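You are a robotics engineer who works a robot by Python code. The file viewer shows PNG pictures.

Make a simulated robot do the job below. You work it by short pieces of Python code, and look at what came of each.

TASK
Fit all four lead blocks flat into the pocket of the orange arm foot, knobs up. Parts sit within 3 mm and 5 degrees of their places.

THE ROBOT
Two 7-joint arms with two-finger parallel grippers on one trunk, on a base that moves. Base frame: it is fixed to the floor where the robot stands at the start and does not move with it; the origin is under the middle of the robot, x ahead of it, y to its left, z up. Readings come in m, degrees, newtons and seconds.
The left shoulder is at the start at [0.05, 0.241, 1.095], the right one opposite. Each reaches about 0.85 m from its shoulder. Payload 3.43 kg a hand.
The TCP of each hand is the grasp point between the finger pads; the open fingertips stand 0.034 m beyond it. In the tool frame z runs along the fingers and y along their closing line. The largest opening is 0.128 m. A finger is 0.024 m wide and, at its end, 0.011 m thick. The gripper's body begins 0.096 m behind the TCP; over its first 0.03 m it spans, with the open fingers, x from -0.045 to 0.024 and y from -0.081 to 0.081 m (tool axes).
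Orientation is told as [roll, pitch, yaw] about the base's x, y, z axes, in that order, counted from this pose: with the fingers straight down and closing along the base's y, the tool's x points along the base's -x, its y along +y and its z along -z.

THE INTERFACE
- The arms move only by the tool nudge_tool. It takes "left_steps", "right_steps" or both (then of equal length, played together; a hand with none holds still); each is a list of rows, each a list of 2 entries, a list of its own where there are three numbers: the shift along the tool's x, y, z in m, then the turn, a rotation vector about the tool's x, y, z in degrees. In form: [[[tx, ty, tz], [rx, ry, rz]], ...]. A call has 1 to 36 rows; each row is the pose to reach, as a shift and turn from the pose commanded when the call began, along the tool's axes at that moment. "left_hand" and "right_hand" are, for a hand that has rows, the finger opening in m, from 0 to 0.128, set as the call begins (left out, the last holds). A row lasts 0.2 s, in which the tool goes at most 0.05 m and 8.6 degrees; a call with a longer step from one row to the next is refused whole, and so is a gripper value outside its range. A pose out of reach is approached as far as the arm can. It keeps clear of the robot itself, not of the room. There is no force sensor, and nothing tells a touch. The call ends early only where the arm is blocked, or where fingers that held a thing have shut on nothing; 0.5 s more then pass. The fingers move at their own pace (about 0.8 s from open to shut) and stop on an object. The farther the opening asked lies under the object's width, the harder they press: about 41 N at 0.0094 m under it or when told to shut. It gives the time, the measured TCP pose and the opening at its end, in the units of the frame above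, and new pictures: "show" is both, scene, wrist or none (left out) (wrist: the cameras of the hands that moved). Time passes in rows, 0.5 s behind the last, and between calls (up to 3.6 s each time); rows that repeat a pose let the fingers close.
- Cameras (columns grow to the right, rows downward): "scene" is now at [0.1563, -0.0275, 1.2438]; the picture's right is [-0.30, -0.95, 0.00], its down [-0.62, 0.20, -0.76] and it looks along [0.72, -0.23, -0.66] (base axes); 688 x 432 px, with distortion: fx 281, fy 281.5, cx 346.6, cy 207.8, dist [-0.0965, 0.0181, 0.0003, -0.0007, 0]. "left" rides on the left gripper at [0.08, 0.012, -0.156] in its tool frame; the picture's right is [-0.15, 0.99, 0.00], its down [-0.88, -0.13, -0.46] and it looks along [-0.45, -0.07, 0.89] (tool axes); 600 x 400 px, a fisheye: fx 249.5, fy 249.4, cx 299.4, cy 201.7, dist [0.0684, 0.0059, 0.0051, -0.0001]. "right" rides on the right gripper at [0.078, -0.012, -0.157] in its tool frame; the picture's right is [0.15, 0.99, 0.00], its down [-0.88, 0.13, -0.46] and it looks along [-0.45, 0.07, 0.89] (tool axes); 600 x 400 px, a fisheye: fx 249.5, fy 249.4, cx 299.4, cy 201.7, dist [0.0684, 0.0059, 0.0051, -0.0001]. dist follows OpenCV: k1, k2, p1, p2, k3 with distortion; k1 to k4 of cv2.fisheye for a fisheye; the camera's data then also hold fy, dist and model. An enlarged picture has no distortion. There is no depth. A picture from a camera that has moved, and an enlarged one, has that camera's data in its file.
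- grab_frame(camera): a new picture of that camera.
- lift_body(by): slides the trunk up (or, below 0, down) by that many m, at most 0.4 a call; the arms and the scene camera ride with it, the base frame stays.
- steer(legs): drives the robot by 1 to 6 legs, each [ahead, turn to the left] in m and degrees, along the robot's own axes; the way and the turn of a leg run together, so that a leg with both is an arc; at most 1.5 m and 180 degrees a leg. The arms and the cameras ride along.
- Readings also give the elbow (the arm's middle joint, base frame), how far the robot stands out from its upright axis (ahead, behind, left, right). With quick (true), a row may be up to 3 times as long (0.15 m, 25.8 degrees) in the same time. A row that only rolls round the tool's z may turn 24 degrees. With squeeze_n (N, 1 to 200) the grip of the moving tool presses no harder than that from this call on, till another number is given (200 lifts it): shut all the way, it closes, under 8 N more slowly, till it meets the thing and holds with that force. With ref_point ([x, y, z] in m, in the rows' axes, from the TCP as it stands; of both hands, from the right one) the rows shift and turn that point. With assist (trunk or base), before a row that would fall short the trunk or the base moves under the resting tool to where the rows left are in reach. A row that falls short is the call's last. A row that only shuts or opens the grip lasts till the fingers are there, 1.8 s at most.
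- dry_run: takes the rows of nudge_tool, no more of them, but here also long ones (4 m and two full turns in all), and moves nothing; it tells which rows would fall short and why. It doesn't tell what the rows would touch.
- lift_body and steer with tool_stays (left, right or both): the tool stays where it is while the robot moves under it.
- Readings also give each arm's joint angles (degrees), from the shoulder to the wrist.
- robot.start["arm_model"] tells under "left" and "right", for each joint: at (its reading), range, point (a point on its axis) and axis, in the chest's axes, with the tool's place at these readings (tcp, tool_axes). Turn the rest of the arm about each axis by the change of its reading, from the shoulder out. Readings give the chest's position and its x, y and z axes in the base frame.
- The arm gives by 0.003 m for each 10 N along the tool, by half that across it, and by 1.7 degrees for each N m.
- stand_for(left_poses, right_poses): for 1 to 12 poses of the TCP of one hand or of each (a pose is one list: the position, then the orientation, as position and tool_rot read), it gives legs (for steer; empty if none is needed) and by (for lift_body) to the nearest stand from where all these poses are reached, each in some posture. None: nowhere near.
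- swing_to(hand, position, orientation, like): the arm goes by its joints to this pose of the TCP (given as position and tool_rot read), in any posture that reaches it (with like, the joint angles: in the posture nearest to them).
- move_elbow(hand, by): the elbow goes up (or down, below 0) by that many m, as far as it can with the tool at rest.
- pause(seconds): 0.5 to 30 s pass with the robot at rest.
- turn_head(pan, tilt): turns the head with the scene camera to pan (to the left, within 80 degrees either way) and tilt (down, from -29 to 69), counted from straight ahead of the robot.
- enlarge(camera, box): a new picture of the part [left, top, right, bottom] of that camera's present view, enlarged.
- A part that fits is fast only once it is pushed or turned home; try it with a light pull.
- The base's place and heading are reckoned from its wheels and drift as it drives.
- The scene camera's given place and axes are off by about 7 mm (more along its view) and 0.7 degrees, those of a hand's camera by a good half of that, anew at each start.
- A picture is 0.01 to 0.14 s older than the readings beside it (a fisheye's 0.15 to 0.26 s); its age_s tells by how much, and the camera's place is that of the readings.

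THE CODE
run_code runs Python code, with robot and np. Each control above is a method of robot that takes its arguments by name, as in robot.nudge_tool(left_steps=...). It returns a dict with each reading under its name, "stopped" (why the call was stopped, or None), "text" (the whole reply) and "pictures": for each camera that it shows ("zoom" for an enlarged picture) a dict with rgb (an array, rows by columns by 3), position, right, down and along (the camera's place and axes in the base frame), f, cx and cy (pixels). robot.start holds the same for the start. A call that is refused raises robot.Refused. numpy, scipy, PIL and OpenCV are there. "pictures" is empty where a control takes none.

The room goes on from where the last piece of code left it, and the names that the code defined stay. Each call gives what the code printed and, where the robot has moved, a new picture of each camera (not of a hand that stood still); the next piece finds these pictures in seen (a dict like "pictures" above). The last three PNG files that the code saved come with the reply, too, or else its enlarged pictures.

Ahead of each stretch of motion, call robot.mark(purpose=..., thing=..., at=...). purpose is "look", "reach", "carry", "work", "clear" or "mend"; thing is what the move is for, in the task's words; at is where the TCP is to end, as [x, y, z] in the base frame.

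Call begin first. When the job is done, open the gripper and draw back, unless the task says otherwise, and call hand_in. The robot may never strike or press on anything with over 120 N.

Request:
begin()

```text
The code runs in /workdir/runs/start0.
time_s: 0.0
left_position: [0.4355, 0.0682, 1.1294]
left_tool_rot: [0.0, 0.0, 0.2]
left_finger_gap: 0.1282
left_joint angles: [118.6, 17.3, -80.1, 77.3, -65.6, 112.6, -112.5]
left_elbow: [0.3118, 0.3157, 1.2455]
right_position: [0.3588, -0.3611, 1.1382]
right_tool_rot: [0.0, 0.1, 0.1]
right_finger_gap: 0.128
right_joint angles: [-9.7, 126.4, 36.6, 97.8, -49.7, 104.9, -151.6]
right_elbow: [0.0985, -0.4834, 1.2832]
trunk travel left (down, up): [-0.267, 0.134]
robot x, y, heading: [0.0004, 0.0039, -0.0]
stands out: [0.48, 0.28, 0.381, 0.557]
chest position: [-0.0002, -0.0005, 1.0955]
chest axes: [[1.0, 0.0, 0.0], [0.0, 1.0, 0.0], [0.0, 0.0, 1.0]]
head pan, tilt: [-17.7, 40.9]
at 0 s; pictures: scene, right, left
```

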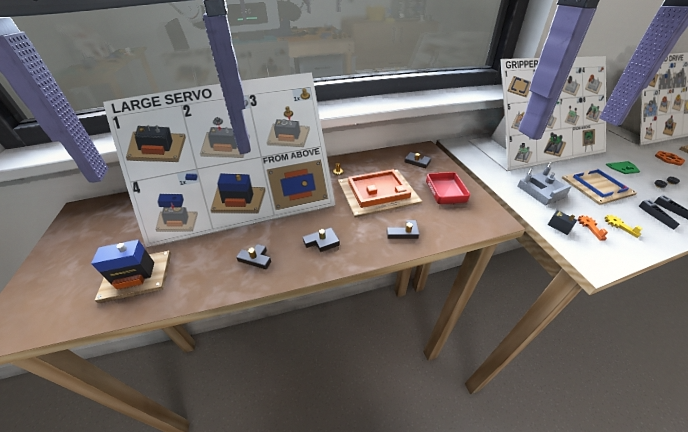

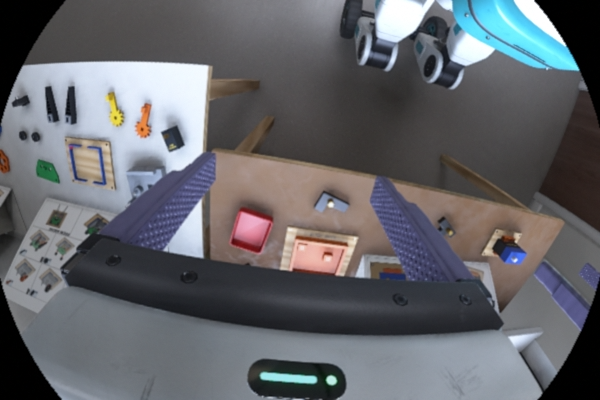

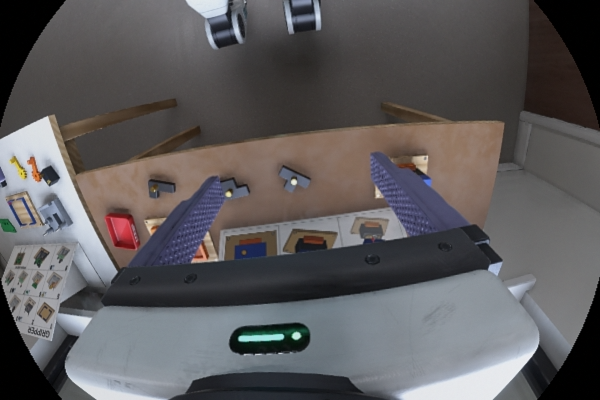

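```python
import numpy as np, cv2
from PIL import Image
print(robot.start.keys())
print({k:(v if k!='rgb' else v.shape) for k,v in robot.start['pictures']['scene'].items()})
z1=robot.enlarge(camera='scene', box=[320,140,480,240])
print(z1['text'])
print({k:(v if k!='rgb' else v.shape) for k,v in z1['pictures']['zoom'].items()})
z2=robot.enlarge(camera='scene', box=[225,195,435,295])
```

```text
dict_keys(['stopped', 'text', 'time_s', 'left_position', 'left_tool_rot', 'left_finger_gap', 'left_joint angles', 'left_elbow', 'right_position', 'right_tool_rot', 'right_finger_gap', 'right_joint angles', 'right_elbow', 'trunk travel left (down, up)', 'robot x, y, heading', 'stands out', 'chest position', 'chest axes', 'head pan, tilt', 'pictures', 'arm_model'])
{'position': array([ 0.1563, -0.0275,  1.2438]), 'right': array([-0.3032, -0.9529,  0.    ]), 'down': array([-0.6242,  0.1986, -0.7556]), 'along': array([ 0.72  , -0.2291, -0.6551]), 'f': 281.0, 'cx': 346.6, 'cy': 207.8, 'fy': 281.5, 'dist': array([-0.0965,  0.0181,  0.0003, -0.0007,  0.    ]), 'model': 'radial', 'age_s': 0.096, 'rgb': (432, 688, 3)}
4.19 times; it has an f, cx and cy of its own
{'position': array([ 0.1563, -0.0275,  1.2438]), 'right': array([-0.3032, -0.9529,  0.    ]), 'down': array([-0.6242,  0.1986, -0.7556]), 'along': array([ 0.72  , -0.2291, -0.6551]), 'f': 1177.8, 'cx': 112.3, 'cy': 293.4, 'age_s': 0.096, 'rgb': (433, 688, 3)}
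at 0 s; pictures: 002_zoom.png, 003_zoom.png
```

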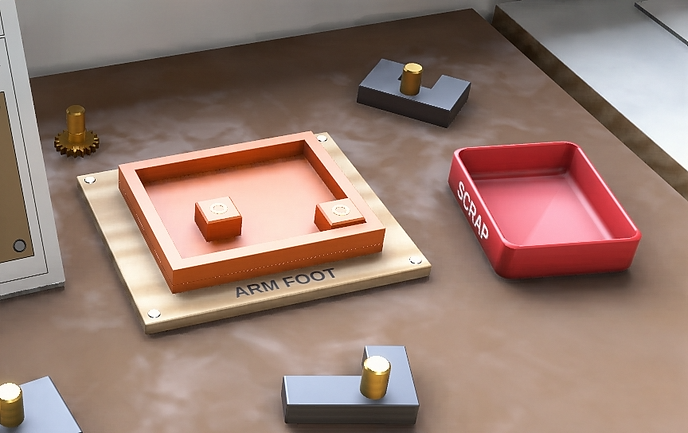

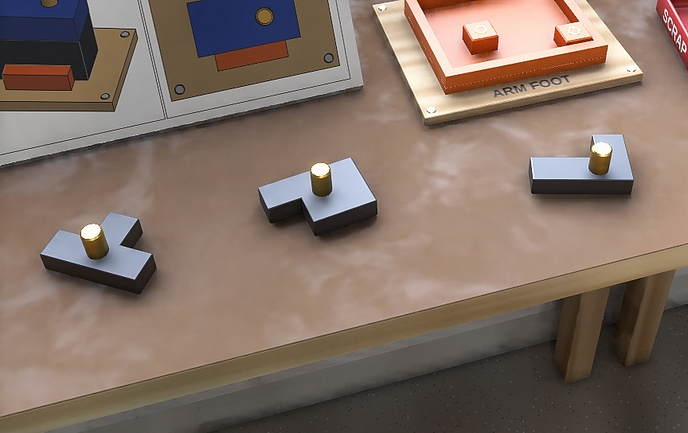

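```python
Z={}
def zoom(cam,box,name=None,save=True):
    r=robot.enlarge(camera=cam, box=box)
    p=r['pictures']['zoom']
    if name:
        Z[name]=p
        if save: Image.fromarray(p['rgb']).save(name+'.png')
    return p
zoom('scene',[330,158,430,222],'s_foot')
zoom('scene',[385,138,455,182],'s_U')
zoom('scene',[368,208,438,252],'s_L')
```

```text
at 0 s; pictures: s_foot.png, s_U.png, s_L.png
```

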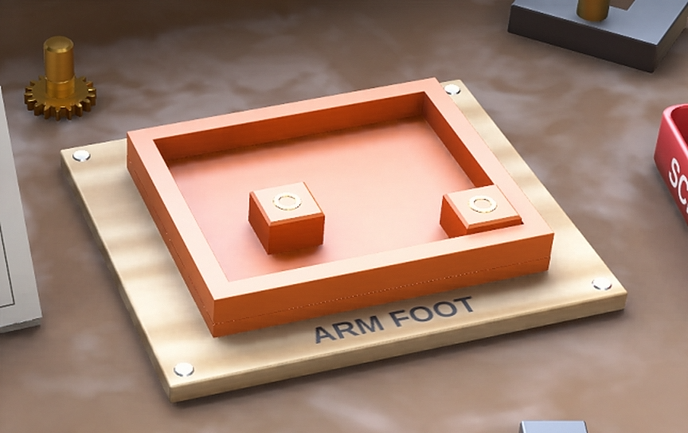

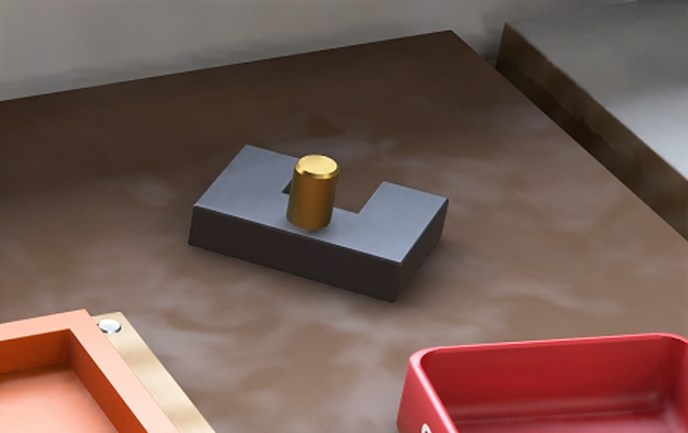

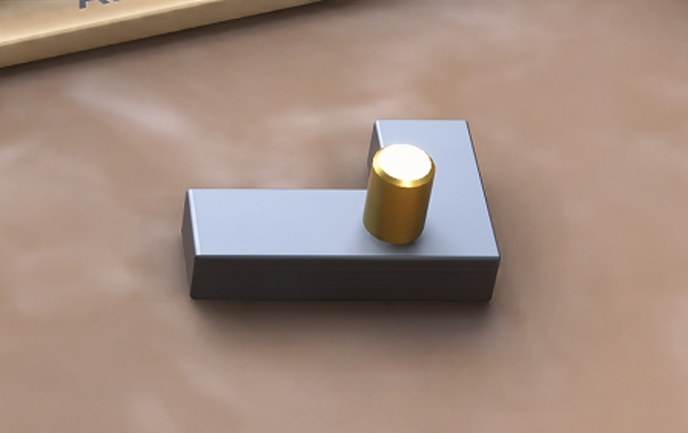

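```python
zoom('scene',[287,217,357,261],'s_P')
zoom('scene',[219,233,289,277],'s_T')
zoom('right',[260,180,380,280],'r_foot')
```

```text
at 0 s; pictures: s_P.png, s_T.png, r_foot.png
```

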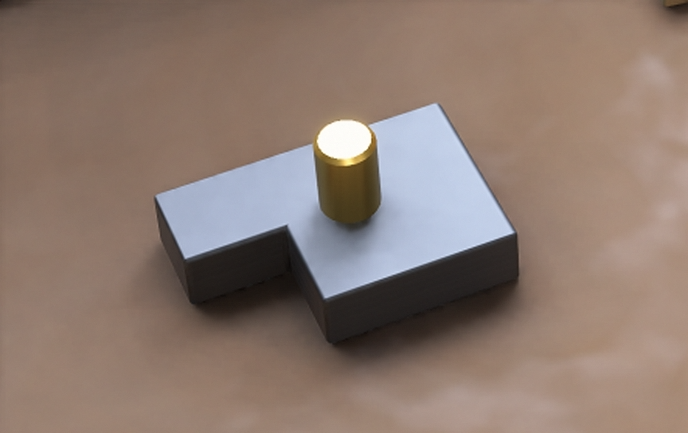

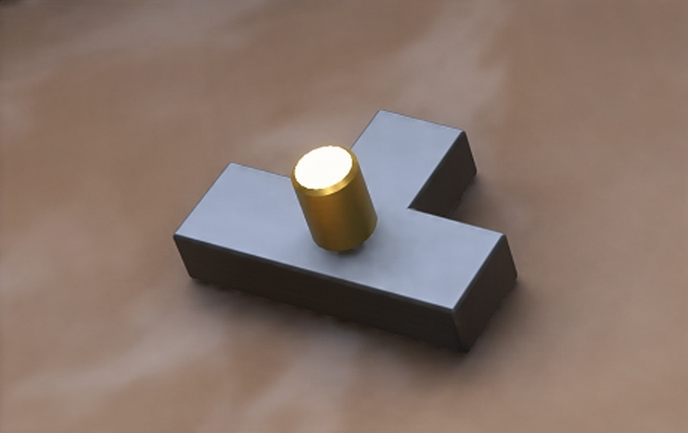

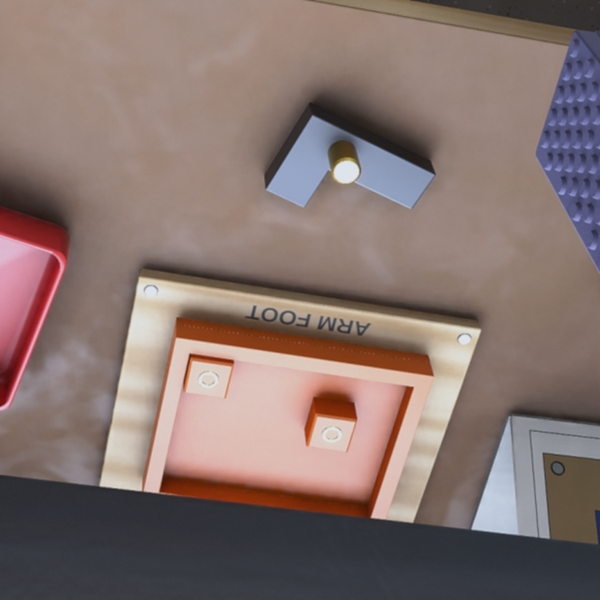

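```python
def ray(p,uv):
    d=p['along']+p['right']*(uv[0]-p['cx'])/p['f']+p['down']*(uv[1]-p['cy'])/p.get('fy',p['f'])
    return np.array(p['position']),d/np.linalg.norm(d)
def onz(p,uv,z):
    o,d=ray(p,uv); return o+d*(z-o[2])/d[2]
def tri(*obs):
    A=np.zeros((3,3));b=np.zeros(3)
    for p,uv in obs:
        o,d=ray(p,uv);M=np.eye(3)-np.outer(d,d);A+=M;b+=M@o
    X=np.linalg.solve(A,b)
    e=[np.linalg.norm(np.cross(X-ray(p,uv)[0],ray(p,uv)[1])) for p,uv in obs]
    return X,e
np.set_printoptions(precision=4,suppress=True,linewidth=150)
for a,b in [((184,370),(464,339)),((602,284),(151,290)),((287,202),(332,434)),((483,204),(209,379)),((214,299),(433,376)),((553,232),(175,338))]:
    print(tri((Z['s_foot'],a),(Z['r_foot'],b)))
for a,b in [((189,189),(411,208)),((197,255),(435,174)),((499,256),(312,114)),((467,121),(266,189)),((377,121),(304,207)),((404,161),(346,171))]:
    print(tri((Z['s_L'],a),(Z['r_foot'],b)))
zoom('left',[200,140,330,230],'l_TP')
zoom('left',[100,160,230,270],'l_L')
print(robot.start['arm_model'])
```

```text
(array([ 0.5998, -0.1929,  0.8181]), [np.float64(0.0010215131777316978), np.float64(0.0010215131777316377)])
(array([ 0.5926, -0.3471,  0.8219]), [np.float64(0.002091192759446532), np.float64(0.002091192759446558)])
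(array([ 0.6516, -0.2498,  0.8382]), [np.float64(0.001735350313382394), np.float64(0.0017353503133826786)])
(array([ 0.626 , -0.3144,  0.8406]), [np.float64(0.0020742148692813865), np.float64(0.00207421486928151)])
(array([ 0.6126, -0.2081,  0.8346]), [np.float64(0.0016701817986465861), np.float64(0.0016701817986463894)])
(array([ 0.6077, -0.3333,  0.837 ]), [np.float64(0.0022339021998957404), np.float64(0.002233902199895632)])
(array([ 0.5285, -0.2371,  0.8253]), [np.float64(0.0012760337167225118), np.float64(0.0012760337167222959)])
(array([ 0.5098, -0.2306,  0.8255]), [np.float64(0.0012010330129490043), np.float64(0.001201033012949094)])
(array([ 0.4885, -0.2905,  0.827 ]), [np.float64(0.0015393217094860445), np.float64(0.0015393217094861386)])
(array([ 0.5276, -0.3038,  0.8272]), [np.float64(0.001403411796344767), np.float64(0.0014034117963447276)])
(array([ 0.5345, -0.2852,  0.8264]), [np.float64(0.001295481938257569), np.float64(0.0012954819382574843)])
(array([ 0.5051, -0.274 ,  0.8443]), [np.float64(0.0016029483988248606), np.float64(0.0016029483988247747)])
{'left': {'at': [118.62, 17.27, -80.09, 77.27, -65.55, 112.58, -112.49], 'range': [[-66.0, 170.0], [-23.0, 147.0], [-147.0, 147.0], [2.0, 144.0], [-164.0, 164.0], [-115.0, 115.0], [-172.0, 172.0]], 'point': [[0.05, 0.1768, 0.0], [0.05, 0.2412, 0.0], [0.128, 0.2688, 0.0425], [0.3133, 0.3144, 0.1476], [0.363, 0.2425, 0.1922], [0.4353, 0.0686, 0.2707], [0.4353, 0.0686, 0.2157]], 'axis': [[0.0, -1.0, 0.0], [-0.4791, 0.0, 0.8778], [-0.8382, -0.2968, -0.4575], [0.5168, -0.1643, -0.8402], [-0.3546, 0.8522, -0.3847], [0.9232, 0.3842, 0.0001], [-0.0004, 0.0007, 1.0]], 'slides': [False, False, False, False, False, False, False], 'tcp': [0.4354, 0.0685, 0.0347], 'tool_axes': [[-1.0, -0.0018, -0.0004], [-0.0017, 1.0, -0.0007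], [0.0004, -0.0007, -1.0]]}, 'right': {'at': [-9.65, 126.37, 36.59, 97.77, -49.67, 104.89, -151.62], 'range': [[-66.0, 170.0], [-23.0, 147.0], [-147.0, 147.0], [2.0, 144.0], [-164.0, 164.0], [-115.0, 115.0], [-172.0, 172.0]], 'point': [[0.05, -0.1767, 0.0], [0.05, -0.2411, 0.0], [0.0592, -0.316, 0.0544], [0.0983, -0.4837, 0.188], [0.1842, -0.4546, 0.2251], [0.3578, -0.3609, 0.2774], [0.3577, -0.3609, 0.2224]], 'axis': [[0.0, -1.0, 0.0], [-0.9858, 0.0, 0.1677], [0.0994, -0.8052, 0.5846], [-0.4792, 0.4761, 0.7373], [0.8506, 0.4591, 0.2564], [-0.4752, 0.8799, 0.0007], [-0.0009, 0.0003, -1.0]], 'slides': [False, False, False, False, False, False, False], 'tcp': [0.3576, -0.3609, 0.0414], 'tool_axes': [[-1.0, 0.0002, 0.0009], [0.0002, 1.0, 0.0003], [-0.0009, 0.0003, -1.0]]}}
at 0 s; pictures: l_TP.png, l_L.png
```

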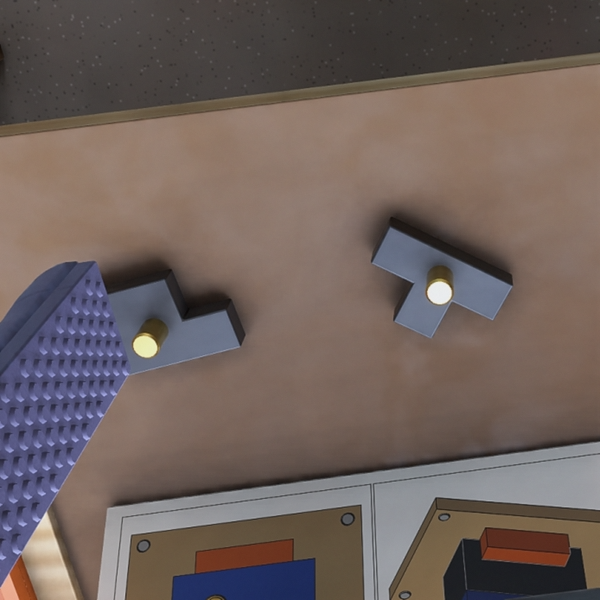

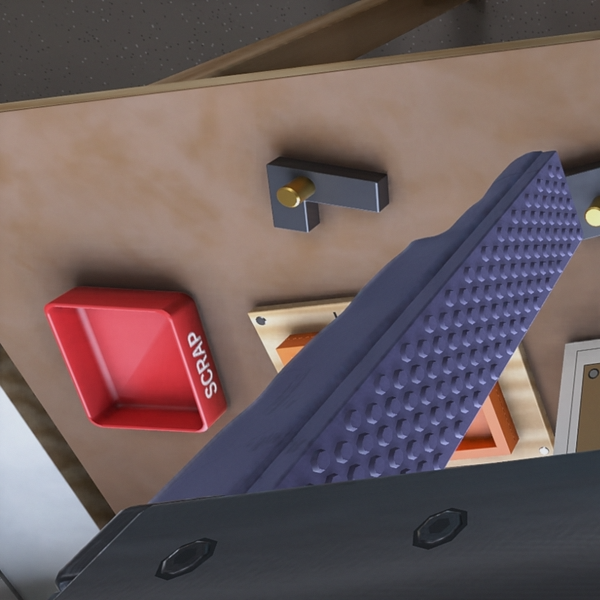

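```python
for a,b in [((174,236),(512,286)),((231,163),(493,319)),((380,110),(431,338)),((463,131),(395,321)),((409,208),(414,283)),((503,235),(372,261)),((454,308),(390,226)),((323,167),(439,292))]:
    print(tri((Z['s_T'],a),(Z['l_TP'],b)))
for a,b in [((155,196),(240,346)),((186,260),(226,309)),((287,227),(183,319)),((326,299),(166,279)),((344,139),(145,346))]:
    print(tri((Z['s_P'],a),(Z['l_TP'],b)))
print()
for a,b,c in [((189,189),(411,208),(379,212)),((197,255),(435,174),(378,181)),((499,256),(312,114),(267,166)),((467,121),(266,189),(274,228)),((377,121),(304,207),(307,233)),((404,161),(346,171),(288,197))]:
    print(tri((Z['s_L'],a),(Z['l_L'],c))[0],tri((Z['r_foot'],b),(Z['l_L'],c)))
pts={'T':('s_T',[(174,236),(231,163),(380,110),(463,131),(409,208),(503,235),(454,308)],(323,167)),
'P':('s_P',[(155,196),(186,260),(287,227),(326,299),(516,233),(438,103)],(344,139)),
'L':('s_L',[(189,189),(197,255),(499,256),(467,121),(377,121)],(404,161)),
'U':('s_U',[(193,206),(247,145),(359,212),(383,182),(448,198),(401,262)],(317,164))}
for k,(n,c,kn) in pts.items():
    P=np.array([onz(Z[n],u,0.824) for u in c]);print(k,P[:,:2].tolist(),np.linalg.norm(np.diff(P,axis=0),axis=1),onz(Z[n],kn,0.843))
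F=np.array([onz(Z['s_foot'],u,0.834) for u in [(214,299),(553,232),(436,78),(127,131)]]);print(F,np.linalg.norm(F-np.roll(F,1,0),axis=1))
F=np.array([onz(Z['s_foot'],u,0.834) for u in [(228,281),(524,224),(424,92),(153,139)]]);print(F,np.linalg.norm(F-np.roll(F,1,0),axis=1))
print([onz(Z['s_foot'],u,0.836) for u in [(287,202),(483,204)]])
```

```text
(array([0.5473, 0.0744, 0.8196]), [np.float64(0.0016883179536668748), np.float64(0.0016883179536669338)])
(array([0.5623, 0.0631, 0.8207]), [np.float64(0.0022934872886198566), np.float64(0.002293487288619969)])
(array([0.568 , 0.0328, 0.8204]), [np.float64(0.0024802150900392777), np.float64(0.0024802150900392252)])
(array([0.5577, 0.017 , 0.8191]), [np.float64(0.0028514271157397053), np.float64(0.0028514271157396636)])
(array([0.5399, 0.0292, 0.8194]), [np.float64(0.0025846796511974648), np.float64(0.002584679651197452)])
(array([0.5265, 0.0119, 0.8196]), [np.float64(0.002872971322301039), np.float64(0.0028729713223010645)])
(array([0.5113, 0.023 , 0.8193]), [np.float64(0.0027683148835084413), np.float64(0.0027683148835083962)])
(array([0.5376, 0.0418, 0.8394]), [np.float64(0.0023379743492589334), np.float64(0.0023379743492589655)])
(array([ 0.56  , -0.0584,  0.8196]), [np.float64(0.003512316600392925), np.float64(0.0035123166003929963)])
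(array([ 0.5409, -0.0608,  0.8189]), [np.float64(0.0038133866202724113), np.float64(0.0038133866202725007)])
(array([ 0.543 , -0.0823,  0.8191]), [np.float64(0.004171262394028654), np.float64(0.004171262394028555)])
(array([ 0.523 , -0.0856,  0.8172]), [np.float64(0.0042847688584378135), np.float64(0.004284768858437903)])
(array([ 0.546 , -0.0964,  0.8378]), [np.float64(0.004081395682297522), np.float64(0.004081395682297654)])

[ 0.5334 -0.2354  0.8167] (array([ 0.5341, -0.2334,  0.8105]), [np.float64(0.000816694385382221), np.float64(0.0008166943853821742)])
[ 0.5138 -0.2281  0.8172] (array([ 0.5148, -0.2265,  0.8099]), [np.float64(0.0011820816541632307), np.float64(0.0011820816541631286)])
[ 0.4955 -0.2911  0.8153] (array([ 0.4947, -0.2881,  0.8098]), [np.float64(6.243094563267638e-05), np.float64(6.243094563266645e-05)])
[ 0.5346 -0.3045  0.8161] (array([ 0.5345, -0.302 ,  0.8106]), [np.float64(0.00031641539702026737), np.float64(0.00031641539702043753)])
[ 0.5406 -0.285   0.8167] (array([ 0.5408, -0.2829,  0.8111]), [np.float64(0.0005383711574632963), np.float64(0.0005383711574631011)])
[ 0.5095 -0.272   0.8361] (array([ 0.5106, -0.2711,  0.8279]), [np.float64(0.0009195428970053159), np.float64(0.0009195428970054021)])
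T [[0.5442489612297213, 0.07194740663383833], [0.5605776583194786, 0.06046255744512817], [0.5661407084072516, 0.030176476117510464], [0.5549310606081451, 0.014101590021178261], [0.5373141133206656, 0.026459100355344784], [0.5244977212639657, 0.009035070682161684], [0.5090353450880418, 0.020059628125433392]] [0.02   0.0308 0.0196 0.0215 0.0216 0.019 ] [0.5357 0.0393 0.843 ]
P [[0.5583613066839579, -0.06112843168758968], [0.5388866706477831, -0.06376589553001998], [0.5415036911008415, -0.08539279986435504], [0.5200908456409834, -0.08847594226424083], [0.5256022640143467, -0.12988614916320365], [0.566903405821285, -0.12458307530642677]] [0.0197 0.0218 0.0216 0.0418 0.0416] [ 0.5441 -0.0992  0.843 ]
L [[0.5312141893678728, -0.23763326114079136], [0.5124584449721348, -0.23115580135669345], [0.49271643764541795, -0.2922353411628765], [0.5321208587073429, -0.3058352620529431], [0.5382402698439926, -0.2866031153771072]] [0.0198 0.0642 0.0417 0.0202] [ 0.5082 -0.2747  0.843 ]
U [[0.773269670468808, -0.4004996023004188], [0.8010646772651265, -0.432981220339766], [0.7550763400943724, -0.4463164019513777], [0.7684058341815918, -0.4619783537845448], [0.7541233363570585, -0.4759366090620377], [0.7265419478348111, -0.44409981060134857]] [0.0428 0.0479 0.0206 0.02   0.0421] [ 0.7557 -0.429   0.843 ]
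[[ 0.6156 -0.2083  0.834 ]
 [ 0.6141 -0.3357  0.834 ]
 [ 0.7175 -0.3383  0.834 ]
 [ 0.7197 -0.2107  0.834 ]] [0.1041 0.1274 0.1034 0.1276]
[[ 0.6233 -0.2161  0.834 ]
 [ 0.6214 -0.328   0.834 ]
 [ 0.7098 -0.3296  0.834 ]
 [ 0.7116 -0.2185  0.834 ]] [0.0884 0.1119 0.0884 0.1111]
[array([ 0.6568, -0.2511,  0.836 ]), array([ 0.6343, -0.3179,  0.836 ])]
at 0 s; pictures: none, as the robot has not moved
```

```python
shapes={'L':[(0,0),(1,0),(2,0),(2,1)],'P':[(0,1),(1,1),(2,1),(1,0),(2,0)],'T':[(0,0),(1,0),(2,0),(1,1)],'U':[(0,0),(1,0),(2,0),(0,1),(2,1)]}
free={(i,j) for i in range(5) for j in range(4)}-{(1,1),(4,0)}
def rot(c,k):
    for _ in range(k): c=[(-j,i) for i,j in c]
    return c
sols=[]
def solve(rem,names,acc):
    if not names: sols.append(acc);return
    n=names[0]
    for k in range(4):
        c=rot(shapes[n],k)
        for di in range(-3,8):
            for dj in range(-3,8):
                s={(i+di,j+dj) for i,j in c}
                if s<=rem: solve(rem-s,names[1:],acc+[(n,k,di,dj,s)])
solve(free,list(shapes),[])
for s in sols:
    g=[['X']*5 for _ in range(4)]
    for n,k,di,dj,c in s:
        for i,j in c:g[3-j][i]=n
    print([x[:4] for x in s]);print('\n'.join(' '.join(r) for r in g))
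def undist(p,uv):
    K=np.array([[p['f'],0,p['cx']],[0,p.get('fy',p['f']),p['cy']],[0,0,1]])
    a=np.array(uv,float).reshape(1,1,2)
    if 'dist' not in p: return np.array([(uv[0]-p['cx'])/p['f'],(uv[1]-p['cy'])/p.get('fy',p['f'])])
    if p['model']=='radial': return cv2.undistortPoints(a,K,np.array(p['dist'])).ravel()
    return cv2.fisheye.undistortPoints(a,K,np.array(p['dist'])).ravel()
def ray(p,uv):
    x,y=undist(p,uv)
    d=p['along']+p['right']*x+p['down']*y
    return np.array(p['position']),d/np.linalg.norm(d)
S=robot.start['pictures']['scene']
for n,u in [('edge',(5,356)),('edge',(300,285)),('FR',(523,231)),('BR',(436,141)),('t2 corner',(590,290)),('t2',(687,255)),('sign bl',(143,246)),('sign br',(334,205)),('gear',(338,173)),('scrap',(447,195))]:
    print(n,onz(S,u,0.805))
print('legs',onz(S,(432,358),0),onz(S,(472,390),0),onz(S,(185,430),0))
for k,p in robot.start['pictures'].items(): print(k,{a:b for a,b in p.items() if a!='rgb'})
r=robot.stand_for(right_poses=[[0.536,0.04,0.855,0,0,0],[0.544,-0.1,0.855,0,0,0],[0.508,-0.275,0.855,0,0,0],[0.76,-0.43,0.855,0,0,0],[0.667,-0.273,0.87,0,0,0],[0.667,-0.273,0.95,0,0,0]])
print(r)
```

```text
[('L', 0, 0, 0), ('P', 1, 1, 1), ('T', 3, 3, 2), ('U', 2, 4, 3)]
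P P U U U
P P U T U
P X L T T
L L L T X
edge [0.4594 0.4516 0.805 ]
edge [ 0.4599 -0.0349  0.805 ]
FR [ 0.4418 -0.5366  0.805 ]
BR [ 0.8731 -0.5705  0.805 ]
t2 corner [ 0.2726 -0.549   0.805 ]
t2 [ 0.2569 -0.8548  0.805 ]
sign bl [0.6522 0.275  0.805 ]
sign br [ 0.6576 -0.1551  0.805 ]
gear [ 0.7866 -0.2029  0.805 ]
scrap [ 0.6084 -0.4402  0.805 ]
legs [ 0.4793 -0.5141  0.    ] [ 0.3119 -0.6045  0.    ] [0.5105 0.4867 0.    ]
scene {'position': array([ 0.1563, -0.0275,  1.2438]), 'right': array([-0.3032, -0.9529,  0.    ]), 'down': array([-0.6242,  0.1986, -0.7556]), 'along': array([ 0.72  , -0.2291, -0.6551]), 'f': 281.0, 'cx': 346.6, 'cy': 207.8, 'fy': 281.5, 'dist': array([-0.0965,  0.0181,  0.0003, -0.0007,  0.    ]), 'model': 'radial', 'age_s': 0.096}
right {'position': array([ 0.2793, -0.3726,  1.2923]), 'right': array([-0.1456,  0.9893, -0.0014]), 'down': array([0.881 , 0.1303, 0.4549]), 'along': array([ 0.4502,  0.065 , -0.8905]), 'f': 249.5, 'cx': 299.4, 'cy': 201.7, 'fy': 249.4, 'dist': array([ 0.0684,  0.0059,  0.0051, -0.0001]), 'model': 'fisheye', 'age_s': 0.233}
left {'position': array([0.3537, 0.082 , 1.2861]), 'right': array([ 0.1453,  0.9894, -0.0014]), 'down': array([ 0.8804, -0.1286,  0.4565]), 'along': array([ 0.4515, -0.0675, -0.8897]), 'f': 249.5, 'cx': 299.4, 'cy': 201.7, 'fy': 249.4, 'dist': array([ 0.0684,  0.0059,  0.0051, -0.0001]), 'model': 'fisheye', 'age_s': 0.179}
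{'stopped': None, 'text': 'legs: [[0.0, -18.4], [0.2372, 0.0], [0.0, 18.4]]\nby: 0.0', 'legs': [[0.0, -18.4], [0.2372, 0.0], [0.0, 18.4]], 'by': 0.0, 'pictures': {}}
at 0 s; pictures: scene
```

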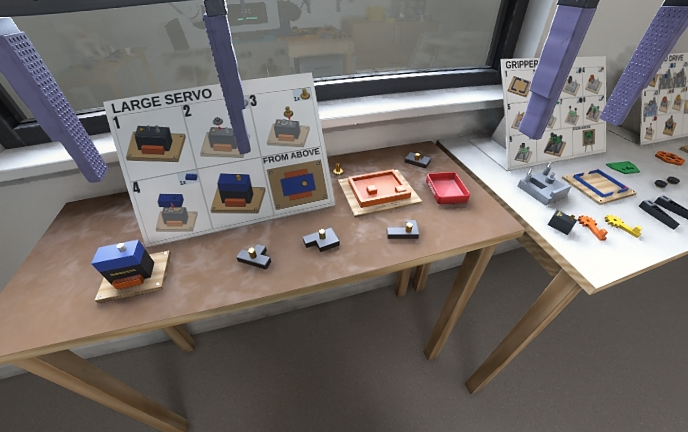

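```python
zoom('scene',[240,50,400,220],'s_sign')
zoom('left',[170,0,350,120],'l_base')
zoom('right',[320,0,500,120],'r_base')
from scipy.spatial.transform import Rotation as Rot
from scipy.optimize import least_squares
AM=robot.start['arm_model']['right']
def fk(q,AM=AM):
    R=np.eye(3);t=np.zeros(3);pts=[]
    for i in range(7):
        a=np.array(AM['axis'][i]);a=a/np.linalg.norm(a);p=np.array(AM['point'][i])
        pts.append(R@p+t)
        Ri=Rot.from_rotvec(a*np.radians(q[i]-AM['at'][i])).as_matrix()
        t=t+R@(p-Ri@p);R=R@Ri
    return R@np.array(AM['tcp'])+t,R@np.array(AM['tool_axes']).T,pts
R0=np.diag([-1.,1,-1])
def Rof(rpy): return Rot.from_euler('xyz',rpy,degrees=True).as_matrix()@R0
rng=np.array(AM['range'])
def ik(p,yaw,chest,head=0,q0=None):
    Rc=Rot.from_euler('z',head,degrees=True).as_matrix()
    pc=Rc.T@(np.array(p)-chest);Rt=Rc.T@Rof([0,0,yaw])
    mid=rng.mean(1);half=(rng[:,1]-rng[:,0])/2
    def f(q):
        t,R,_=fk(q)
        return np.r_[(t-pc)*1000,Rot.from_matrix(R@Rt.T).as_rotvec()*300,((q-mid)/half)**4*0.5]
    r=least_squares(f,np.array(AM['at']) if q0 is None else q0,bounds=(rng[:,0],rng[:,1]))
    return r.x,np.linalg.norm(r.fun[:6]),np.min(np.minimum(r.x-rng[:,0],rng[:,1]-r.x)),Rc@fk(r.x)[2][3]+chest
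for ch in [(0.2,0,1.0955),(0.2,0,1.2),(0.23,0,1.2)]:
    print(ch)
    for n,p,y in [('L',(0.51,-0.272,0.855),30),('Lp',(0.64,-0.26,0.87),47),('P',(0.546,-0.097,0.855),9),('Pp',(0.68,-0.24,0.87),90),('T',(0.538,0.04,0.855),90),('Tp',(0.66,-0.295,0.87),33),('U',(0.765,-0.43,0.855),134),('Up',(0.70,-0.295,0.87),0)]:
        q,e,m,el=ik(p,y,np.array(ch));print(n,q.round(0),round(e,2),round(m,1),el)
```

```text
(0.2, 0, 1.0955)
L [ -37.  121.   28.  137.  -81.   64. -148.] 0.0 7.2 [ 0.3649 -0.5012  1.2208]
Lp [ -66.  128.   62.  110.  -81.   77. -172.] 11.94 0.0 [ 0.4409 -0.4746  1.1701]
P [ -66.  147.   65.  125.  -80.   68. -104.] 15.25 0.0 [ 0.5001 -0.3948  1.1974]
Pp [ -47.  147.   29.  128. -104.   43. -172.] 130.19 0.0 [ 0.4569 -0.4019  1.2625]
T [ -66.  147.   70.  131.  -84.   59. -172.] 122.74 0.0 [ 0.4997 -0.3942  1.1991]
Tp [ -55.  131.   45.  102.  -71.   70. -172.] 0.0 0.0 [ 0.4337 -0.4666  1.2047]
U [ -66.  147.  -10.   48. -164.  -66. -172.] 117.86 0.0 [ 0.4939 -0.4128  1.1825]
Up [ -57.  138.   43.   92.  -65.   68. -145.] 0.0 8.8 [ 0.4587 -0.4392  1.2126]
(0.2, 0, 1.2)
L [ -55.  132.   21.  132. -100.   45. -136.] 0.0 10.9 [ 0.4337 -0.4684  1.3055]
Lp [ -66.  138.   39.  107.  -82.   53. -172.] 6.89 0.0 [ 0.4748 -0.4389  1.2831]
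P [ -66.  147.   46.  127.  -92.   48. -103.] 56.45 0.0 [ 0.5004 -0.398   1.2961]
Pp [ -61.  147.   25.  119. -114.   35. -172.] 101.83 0.0 [ 0.4904 -0.4028  1.3122]
T [ -66.  147.   53.  132.  -95.   46. -172.] 156.12 0.0 [ 0.5004 -0.3965  1.2984]
Tp [ -65.  137.   35.  100.  -74.   52. -171.] 0.0 1.4 [ 0.4702 -0.4425  1.2866]
U [ -66.  147.   -7.   68. -164.  -41. -172.] 105.39 0.0 [ 0.4944 -0.412   1.2871]
Up [ -66.  144.   33.   89.  -64.   51. -146.] 0.0 0.0 [ 0.4931 -0.4125  1.2898]
(0.23, 0, 1.2)
L [ -54.  130.   18.  138. -107.   46. -130.] 0.0 6.0 [ 0.4544 -0.4758  1.3049]
Lp [ -62.  137.   34.  112.  -82.   50. -170.] 0.0 1.6 [ 0.4957 -0.4432  1.2958]
P [-66. 147.  45. 131. -95.  49. -97.] 54.35 0.0 [ 0.5304 -0.3981  1.296 ]
Pp [ -60.  147.   24.  123. -113.   36. -172.] 88.13 0.0 [ 0.5173 -0.4031  1.3182]
T [ -66.  147.   54.  134.  -94.   46. -172.] 154.01 0.0 [ 0.5304 -0.3964  1.2985]
Tp [ -61.  135.   32.  107.  -78.   50. -166.] 0.0 4.9 [ 0.4869 -0.4526  1.2947]
U [ -66.  147.   -8.   70. -164.  -40. -172.] 98.2 0.0 [ 0.5242 -0.4124  1.287 ]
Up [ -64.  140.   34.   97.  -71.   51. -140.] 0.0 1.5 [ 0.5066 -0.4338  1.2897]
at 0 s; pictures: s_sign.png, l_base.png, r_base.png
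```

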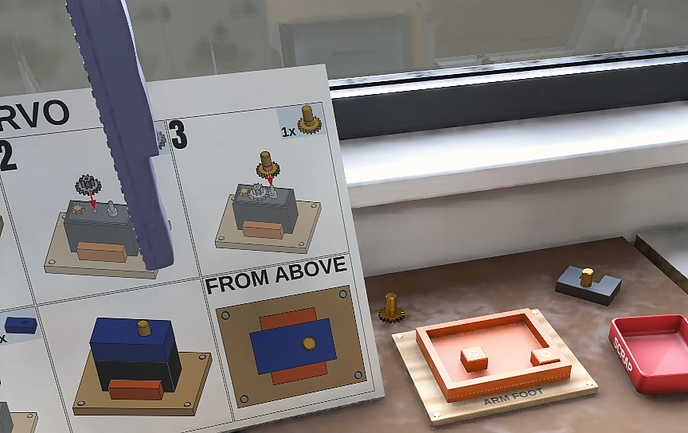

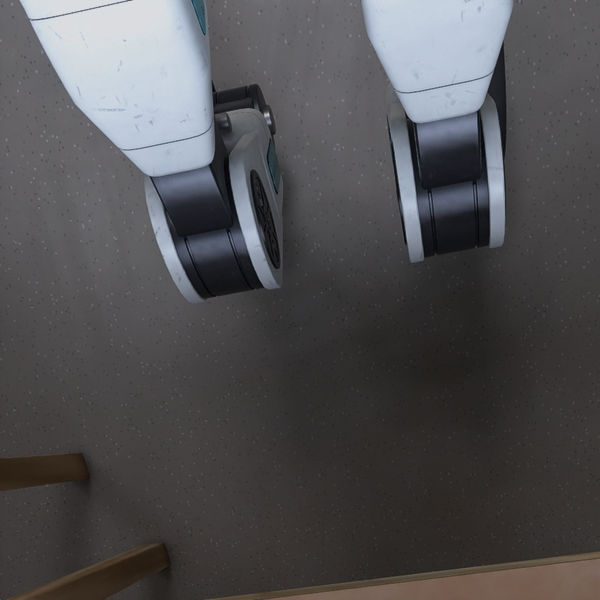

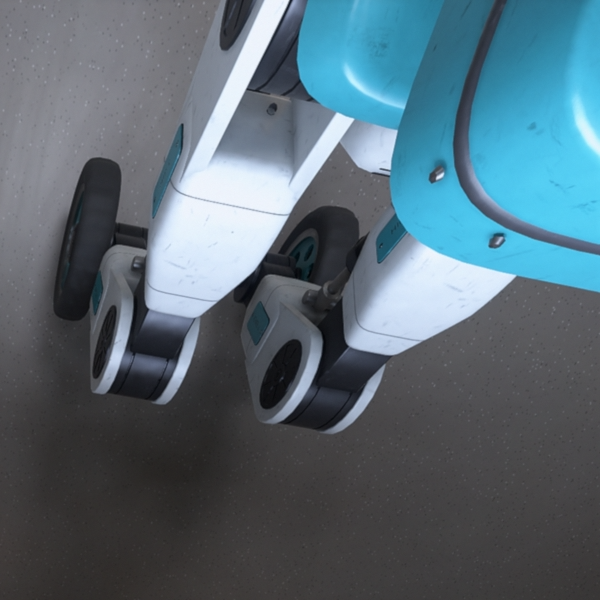

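```python
def ony(p,uv,y):
    o,d=ray(p,uv); return o+d*(y-o[1])/d[1]
print('br',onz(Z['s_sign'],(384,398),0.809), onz(Z['r_foot'],(511,415),0.80), onz(Z['l_TP'],(107,507),0.802),onz(Z['l_L'],(566,343),0.802))
for y in (-0.15,-0.155,-0.16): print('tr',ony(Z['s_sign'],(325,64),y))
for y in (0.27,0.275,0.28): print('tl',ony(S,(104,100),y))
# plane through right cam and sign's right edge, cut with scene ray of the top corner
o,d1=ray(Z['r_foot'],(511,415));_,d2=ray(Z['r_foot'],(522,533));n=np.cross(d1,d2)
o2,d=ray(Z['s_sign'],(325,64));print(o2+d*((o-o2)@n)/(d@n))
qn=np.array([50,60,-20,110,-70,70,-130.])
for ch,hd in [((0.2,0,1.0955),0),((0.22,-0.07,1.0955),0),((0.126,0.028,1.0955),25),((0.17,0.015,1.0955),10)]:
    print(ch,hd)
    for n,p,y in [('L',(0.51,-0.272,0.855),0),('Lp',(0.64,-0.26,0.87),17),('P',(0.546,-0.097,0.855),-48),('Pp',(0.68,-0.24,0.87),33),('T',(0.538,0.04,0.855),45),('Tp',(0.66,-0.295,0.87),-12),('U',(0.765,-0.43,0.855),-20),('Up',(0.70,-0.295,0.87),-154)]:
        q,e,m,el=ik(p,y,np.array(ch),hd,qn);print(n,q.round(0),round(e,2),round(m,1),el)
```

```text
br [ 0.6496 -0.1556  0.809 ] [ 0.6544 -0.1504  0.8   ] [ 0.6478 -0.1523  0.802 ] [ 0.6482 -0.1515  0.802 ]
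tr [ 0.7902 -0.15    1.0758]
tr [ 0.8161 -0.155   1.0689]
tr [ 0.842 -0.16   1.062]
tl [0.8026 0.27   1.07  ]
tl [0.8135 0.275  1.067 ]
tl [0.8244 0.28   1.0641]
[ 0.7952 -0.151   1.0744]
(0.2, 0, 1.0955) 0
L [  95.   73.  -97.  137.  -90.   88. -116.] 0.0 7.2 [ 0.3593 -0.5318  1.1031]
Lp [ 100.   55. -101.  108.  -85.   86. -145.] 0.0 27.2 [ 0.4409 -0.4844  1.1253]
P [ 101.   33. -103.  122.  -85.   79.  -44.] 0.0 21.7 [ 0.5174 -0.3913  1.145 ]
Pp [  98.   48.  -99.   98.  -85.   86. -163.] 0.0 9.0 [ 0.4721 -0.4565  1.1243]
T [ 100.    6. -100.  105.  -82.   79. -128.] 0.0 29.1 [ 0.5559 -0.2546  1.148 ]
Tp [ 100.   57. -101.  102.  -85.   86. -123.] 0.0 28.7 [ 0.4326 -0.4909  1.1238]
U [  94.   49.  -98.   60.  -85.   87. -150.] 0.0 22.2 [ 0.4666 -0.4636  1.1064]
Up [ 100.   51. -102.   92.  -84.   86.   14.] 0.0 29.4 [ 0.457  -0.4707  1.1269]
(0.22, -0.07, 1.0955) 0
L [ 100.   58. -101.  141.  -89.   84.  -98.] 0.0 3.3 [ 0.4479 -0.5645  1.1214]
Lp [ 101.   46. -102.  112.  -84.   84. -132.] 0.0 31.1 [ 0.4949 -0.5216  1.136 ]
P [ 102.   18. -103.  118.  -83.   77.  -35.] 0.0 26.2 [ 0.5644 -0.3899  1.156 ]
Pp [  99.   39. -100.  102.  -84.   84. -152.] 0.0 20.4 [ 0.5193 -0.4927  1.1332]
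T [  98.   -7.  -98.   95.  -82.   81. -124.] 0.0 16.3 [ 0.5727 -0.255   1.1374]
Tp [ 101.   50. -102.  108.  -84.   84. -111.] 0.0 30.5 [ 0.4816 -0.5355  1.1329]
U [  95.   50. -100.   75.  -85.   86. -136.] 0.0 29.3 [ 0.4843 -0.5355  1.112 ]
Up [ 101.   45. -102.   98.  -83.   84.   26.] 0.0 30.8 [ 0.4994 -0.5171  1.1341]
(0.126, 0.028, 1.0955) 25
L [  53.  119.  -65.  138.  -85.   72. -133.] 0.0 6.4 [ 0.2997 -0.4666  1.1819]
Lp [  10.  104.  -18.  111.  -80.   78. -155.] 0.0 16.7 [ 0.4072 -0.4408  1.1654]
P [ 95.  74. -96. 133. -90.  88. -49.] 0.0 11.5 [ 0.4898 -0.3921  1.1013]
Pp [  88.   85.  -86.  103.  -90.   92. -170.] 0.0 1.5 [ 0.4455 -0.4279  1.095 ]
T [ 100.   45. -102.  120.  -87.   82. -125.] 0.0 23.5 [ 0.5694 -0.2563  1.1309]
Tp [   7.  107.  -20.  104.  -76.   74. -135.] 0.0 36.9 [ 0.406  -0.4363  1.1829]
U [  89.   81.  -90.   56.  -90.   89. -159.] 0.0 12.8 [ 0.4648 -0.414   1.0941]
Up [-15. 111.  -3.  94. -69.  71.   2.] 0.0 35.5 [ 0.4388 -0.411   1.199 ]
(0.17, 0.015, 1.0955) 10
L [  -5.  109.   -4.  138.  -84.   69. -123.] 0.0 5.9 [ 0.3402 -0.4972  1.1952]
Lp [  98.   71.  -98.  110.  -87.   89. -148.] 0.0 24.3 [ 0.4294 -0.4745  1.1103]
P [ 100.   49. -102.  127.  -87.   82.  -45.] 0.0 17.0 [ 0.5125 -0.3932  1.1297]
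Pp [  98.   63.  -99.  101.  -87.   88. -165.] 0.0 6.8 [ 0.4636 -0.4486  1.115 ]
T [ 101.   21. -102.  112.  -84.   79. -126.] 0.0 32.3 [ 0.5649 -0.2543  1.1463]
Tp [  98.   72.  -98.  104.  -88.   89. -126.] 0.0 25.6 [ 0.4223 -0.479   1.1085]
U [  93.   63.  -96.   60.  -87.   88. -153.] 0.0 19.3 [ 0.4651 -0.448   1.1022]
Up [  99.   66. -100.   94.  -87.   88.   11.] 0.0 26.8 [ 0.4491 -0.4604  1.1141]
at 0 s; pictures: none, as the robot has not moved
```

```python
robot.mark(purpose='reach',thing='lead blocks and the orange arm foot',at=[0.564,-0.361,1.138])
r=robot.steer(legs=[[0.205,0]])
print(r['text']);last=r
```

```text
time_s: 1.9
left_position: [0.6416, 0.0675, 1.1298]
left_tool_rot: [0.0, 0.0, 0.3]
left_finger_gap: 0.1282
left_joint angles: [118.6, 17.3, -80.1, 77.3, -65.6, 112.6, -112.5]
left_elbow: [0.5202, 0.3152, 1.2434]
right_position: [0.5648, -0.36, 1.137]
right_tool_rot: [0.0, 0.1, 0.2]
right_finger_gap: 0.128
right_joint angles: [-9.7, 126.4, 36.6, 97.8, -49.7, 104.9, -151.6]
right_elbow: [0.3055, -0.482, 1.2809]
trunk travel left (down, up): [-0.267, 0.134]
robot x, y, heading: [0.2093, -0.0017, 0.1]
stands out: [0.481, 0.28, 0.381, 0.557]
chest position: [0.2062, -0.0004, 1.0961]
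chest axes: [[1.0, 0.0013, -0.0003], [-0.0013, 1.0, 0.0], [0.0003, 0.0, 1.0]]
head pan, tilt: [-17.7, 40.9]
at 2 s; pictures: scene, right, left
```

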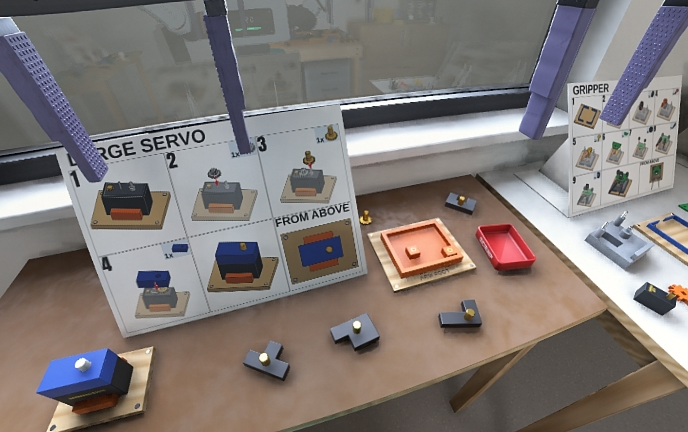

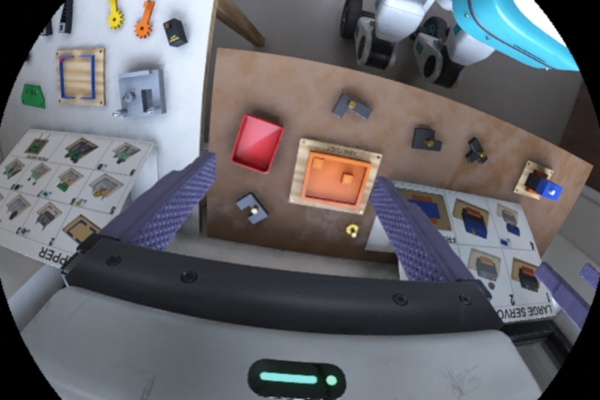

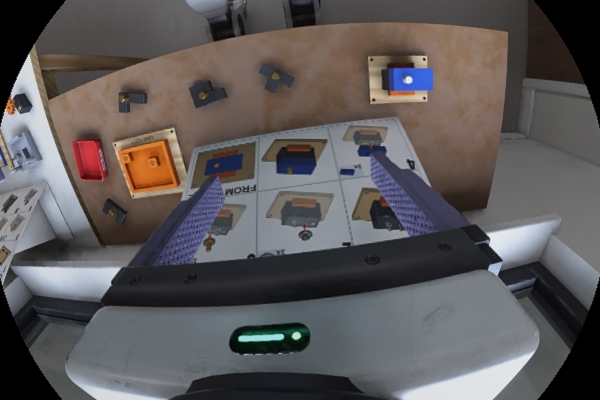

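```python
def proj(p,X):
    X=np.atleast_2d(X)-p['position']
    c=np.stack([X@p['right'],X@p['down'],X@p['along']],1)
    x=c[:,:2]/c[:,2:]
    if 'dist' in p:
        k=p['dist'];r=np.linalg.norm(x,axis=1,keepdims=True)+1e-12
        if p['model']=='fisheye':
            t=np.arctan(r);x=x/r*t*(1+k[0]*t**2+k[1]*t**4+k[2]*t**6+k[3]*t**8)
        else: x=x*(1+k[0]*r**2+k[1]*r**4)
    return x*[p['f'],p.get('fy',p['f'])]+[p['cx'],p['cy']]
def look(cam,X,rad,name,save=False,full=None):
    p=full or robot.grab_frame(camera=cam)['pictures'][cam]
    X=np.array(X,float);c=proj(p,X)[0]
    a=np.linspace(0,2*np.pi,16);u=proj(p,X+rad*np.c_[np.cos(a),np.sin(a),0*a])
    H,W=p['rgb'].shape[:2]
    box=[int(max(0,u[:,0].min())),int(max(0,u[:,1].min())),int(min(W,u[:,0].max()+1)),int(min(H,u[:,1].max()+1))]
    z=zoom(cam,box,name,save);z['cam']=cam
    z['tcp']=np.array(last['right_position']);z['rpy']=np.array(last['right_tool_rot'])
    return z
approx={'F':(0.675,-0.272,0.82),'L':(0.514,-0.27,0.815),'P':(0.548,-0.095,0.815),'T':(0.54,0.043,0.815),'U':(0.77,-0.437,0.815)}
for cam in ('scene','left','right'):
    for k,X in approx.items():
        look(cam,X,0.1 if k=='F' else 0.055,f'{cam[0]}1_{k}',full=seen[cam])
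def sheet(ims,fn,cols=3):
    h=max(i.shape[0] for i in ims);w=max(i.shape[1] for i in ims);rows=-(-len(ims)//cols)
    o=np.zeros((rows*h,cols*w,3),np.uint8)
    for n,i in enumerate(ims): o[n//cols*h:n//cols*h+i.shape[0],n%cols*w:n%cols*w+i.shape[1]]=i
    Image.fromarray(o).save(fn)
for c in 'slr': sheet([Z[f'{c}1_{k}']['rgb'] for k in approx],f'sheet_{c}.png')
print({k:v for k,v in Z['r1_F'].items() if k!='rgb'})
```

```text
{'position': array([ 0.4861, -0.3724,  1.2922]), 'right': array([-0.1483,  0.989 ,  0.0002]), 'down': array([0.8809, 0.132 , 0.4547]), 'along': array([ 0.4496,  0.0677, -0.8907]), 'f': 1509.1, 'cx': 82.2, 'cy': 432.6, 'age_s': 0.244, 'cam': 'right', 'tcp': array([ 0.5648, -0.36  ,  1.137 ]), 'rpy': array([0. , 0.1, 0.2])}
at 2 s; pictures: sheet_l.png, sheet_r.png
```

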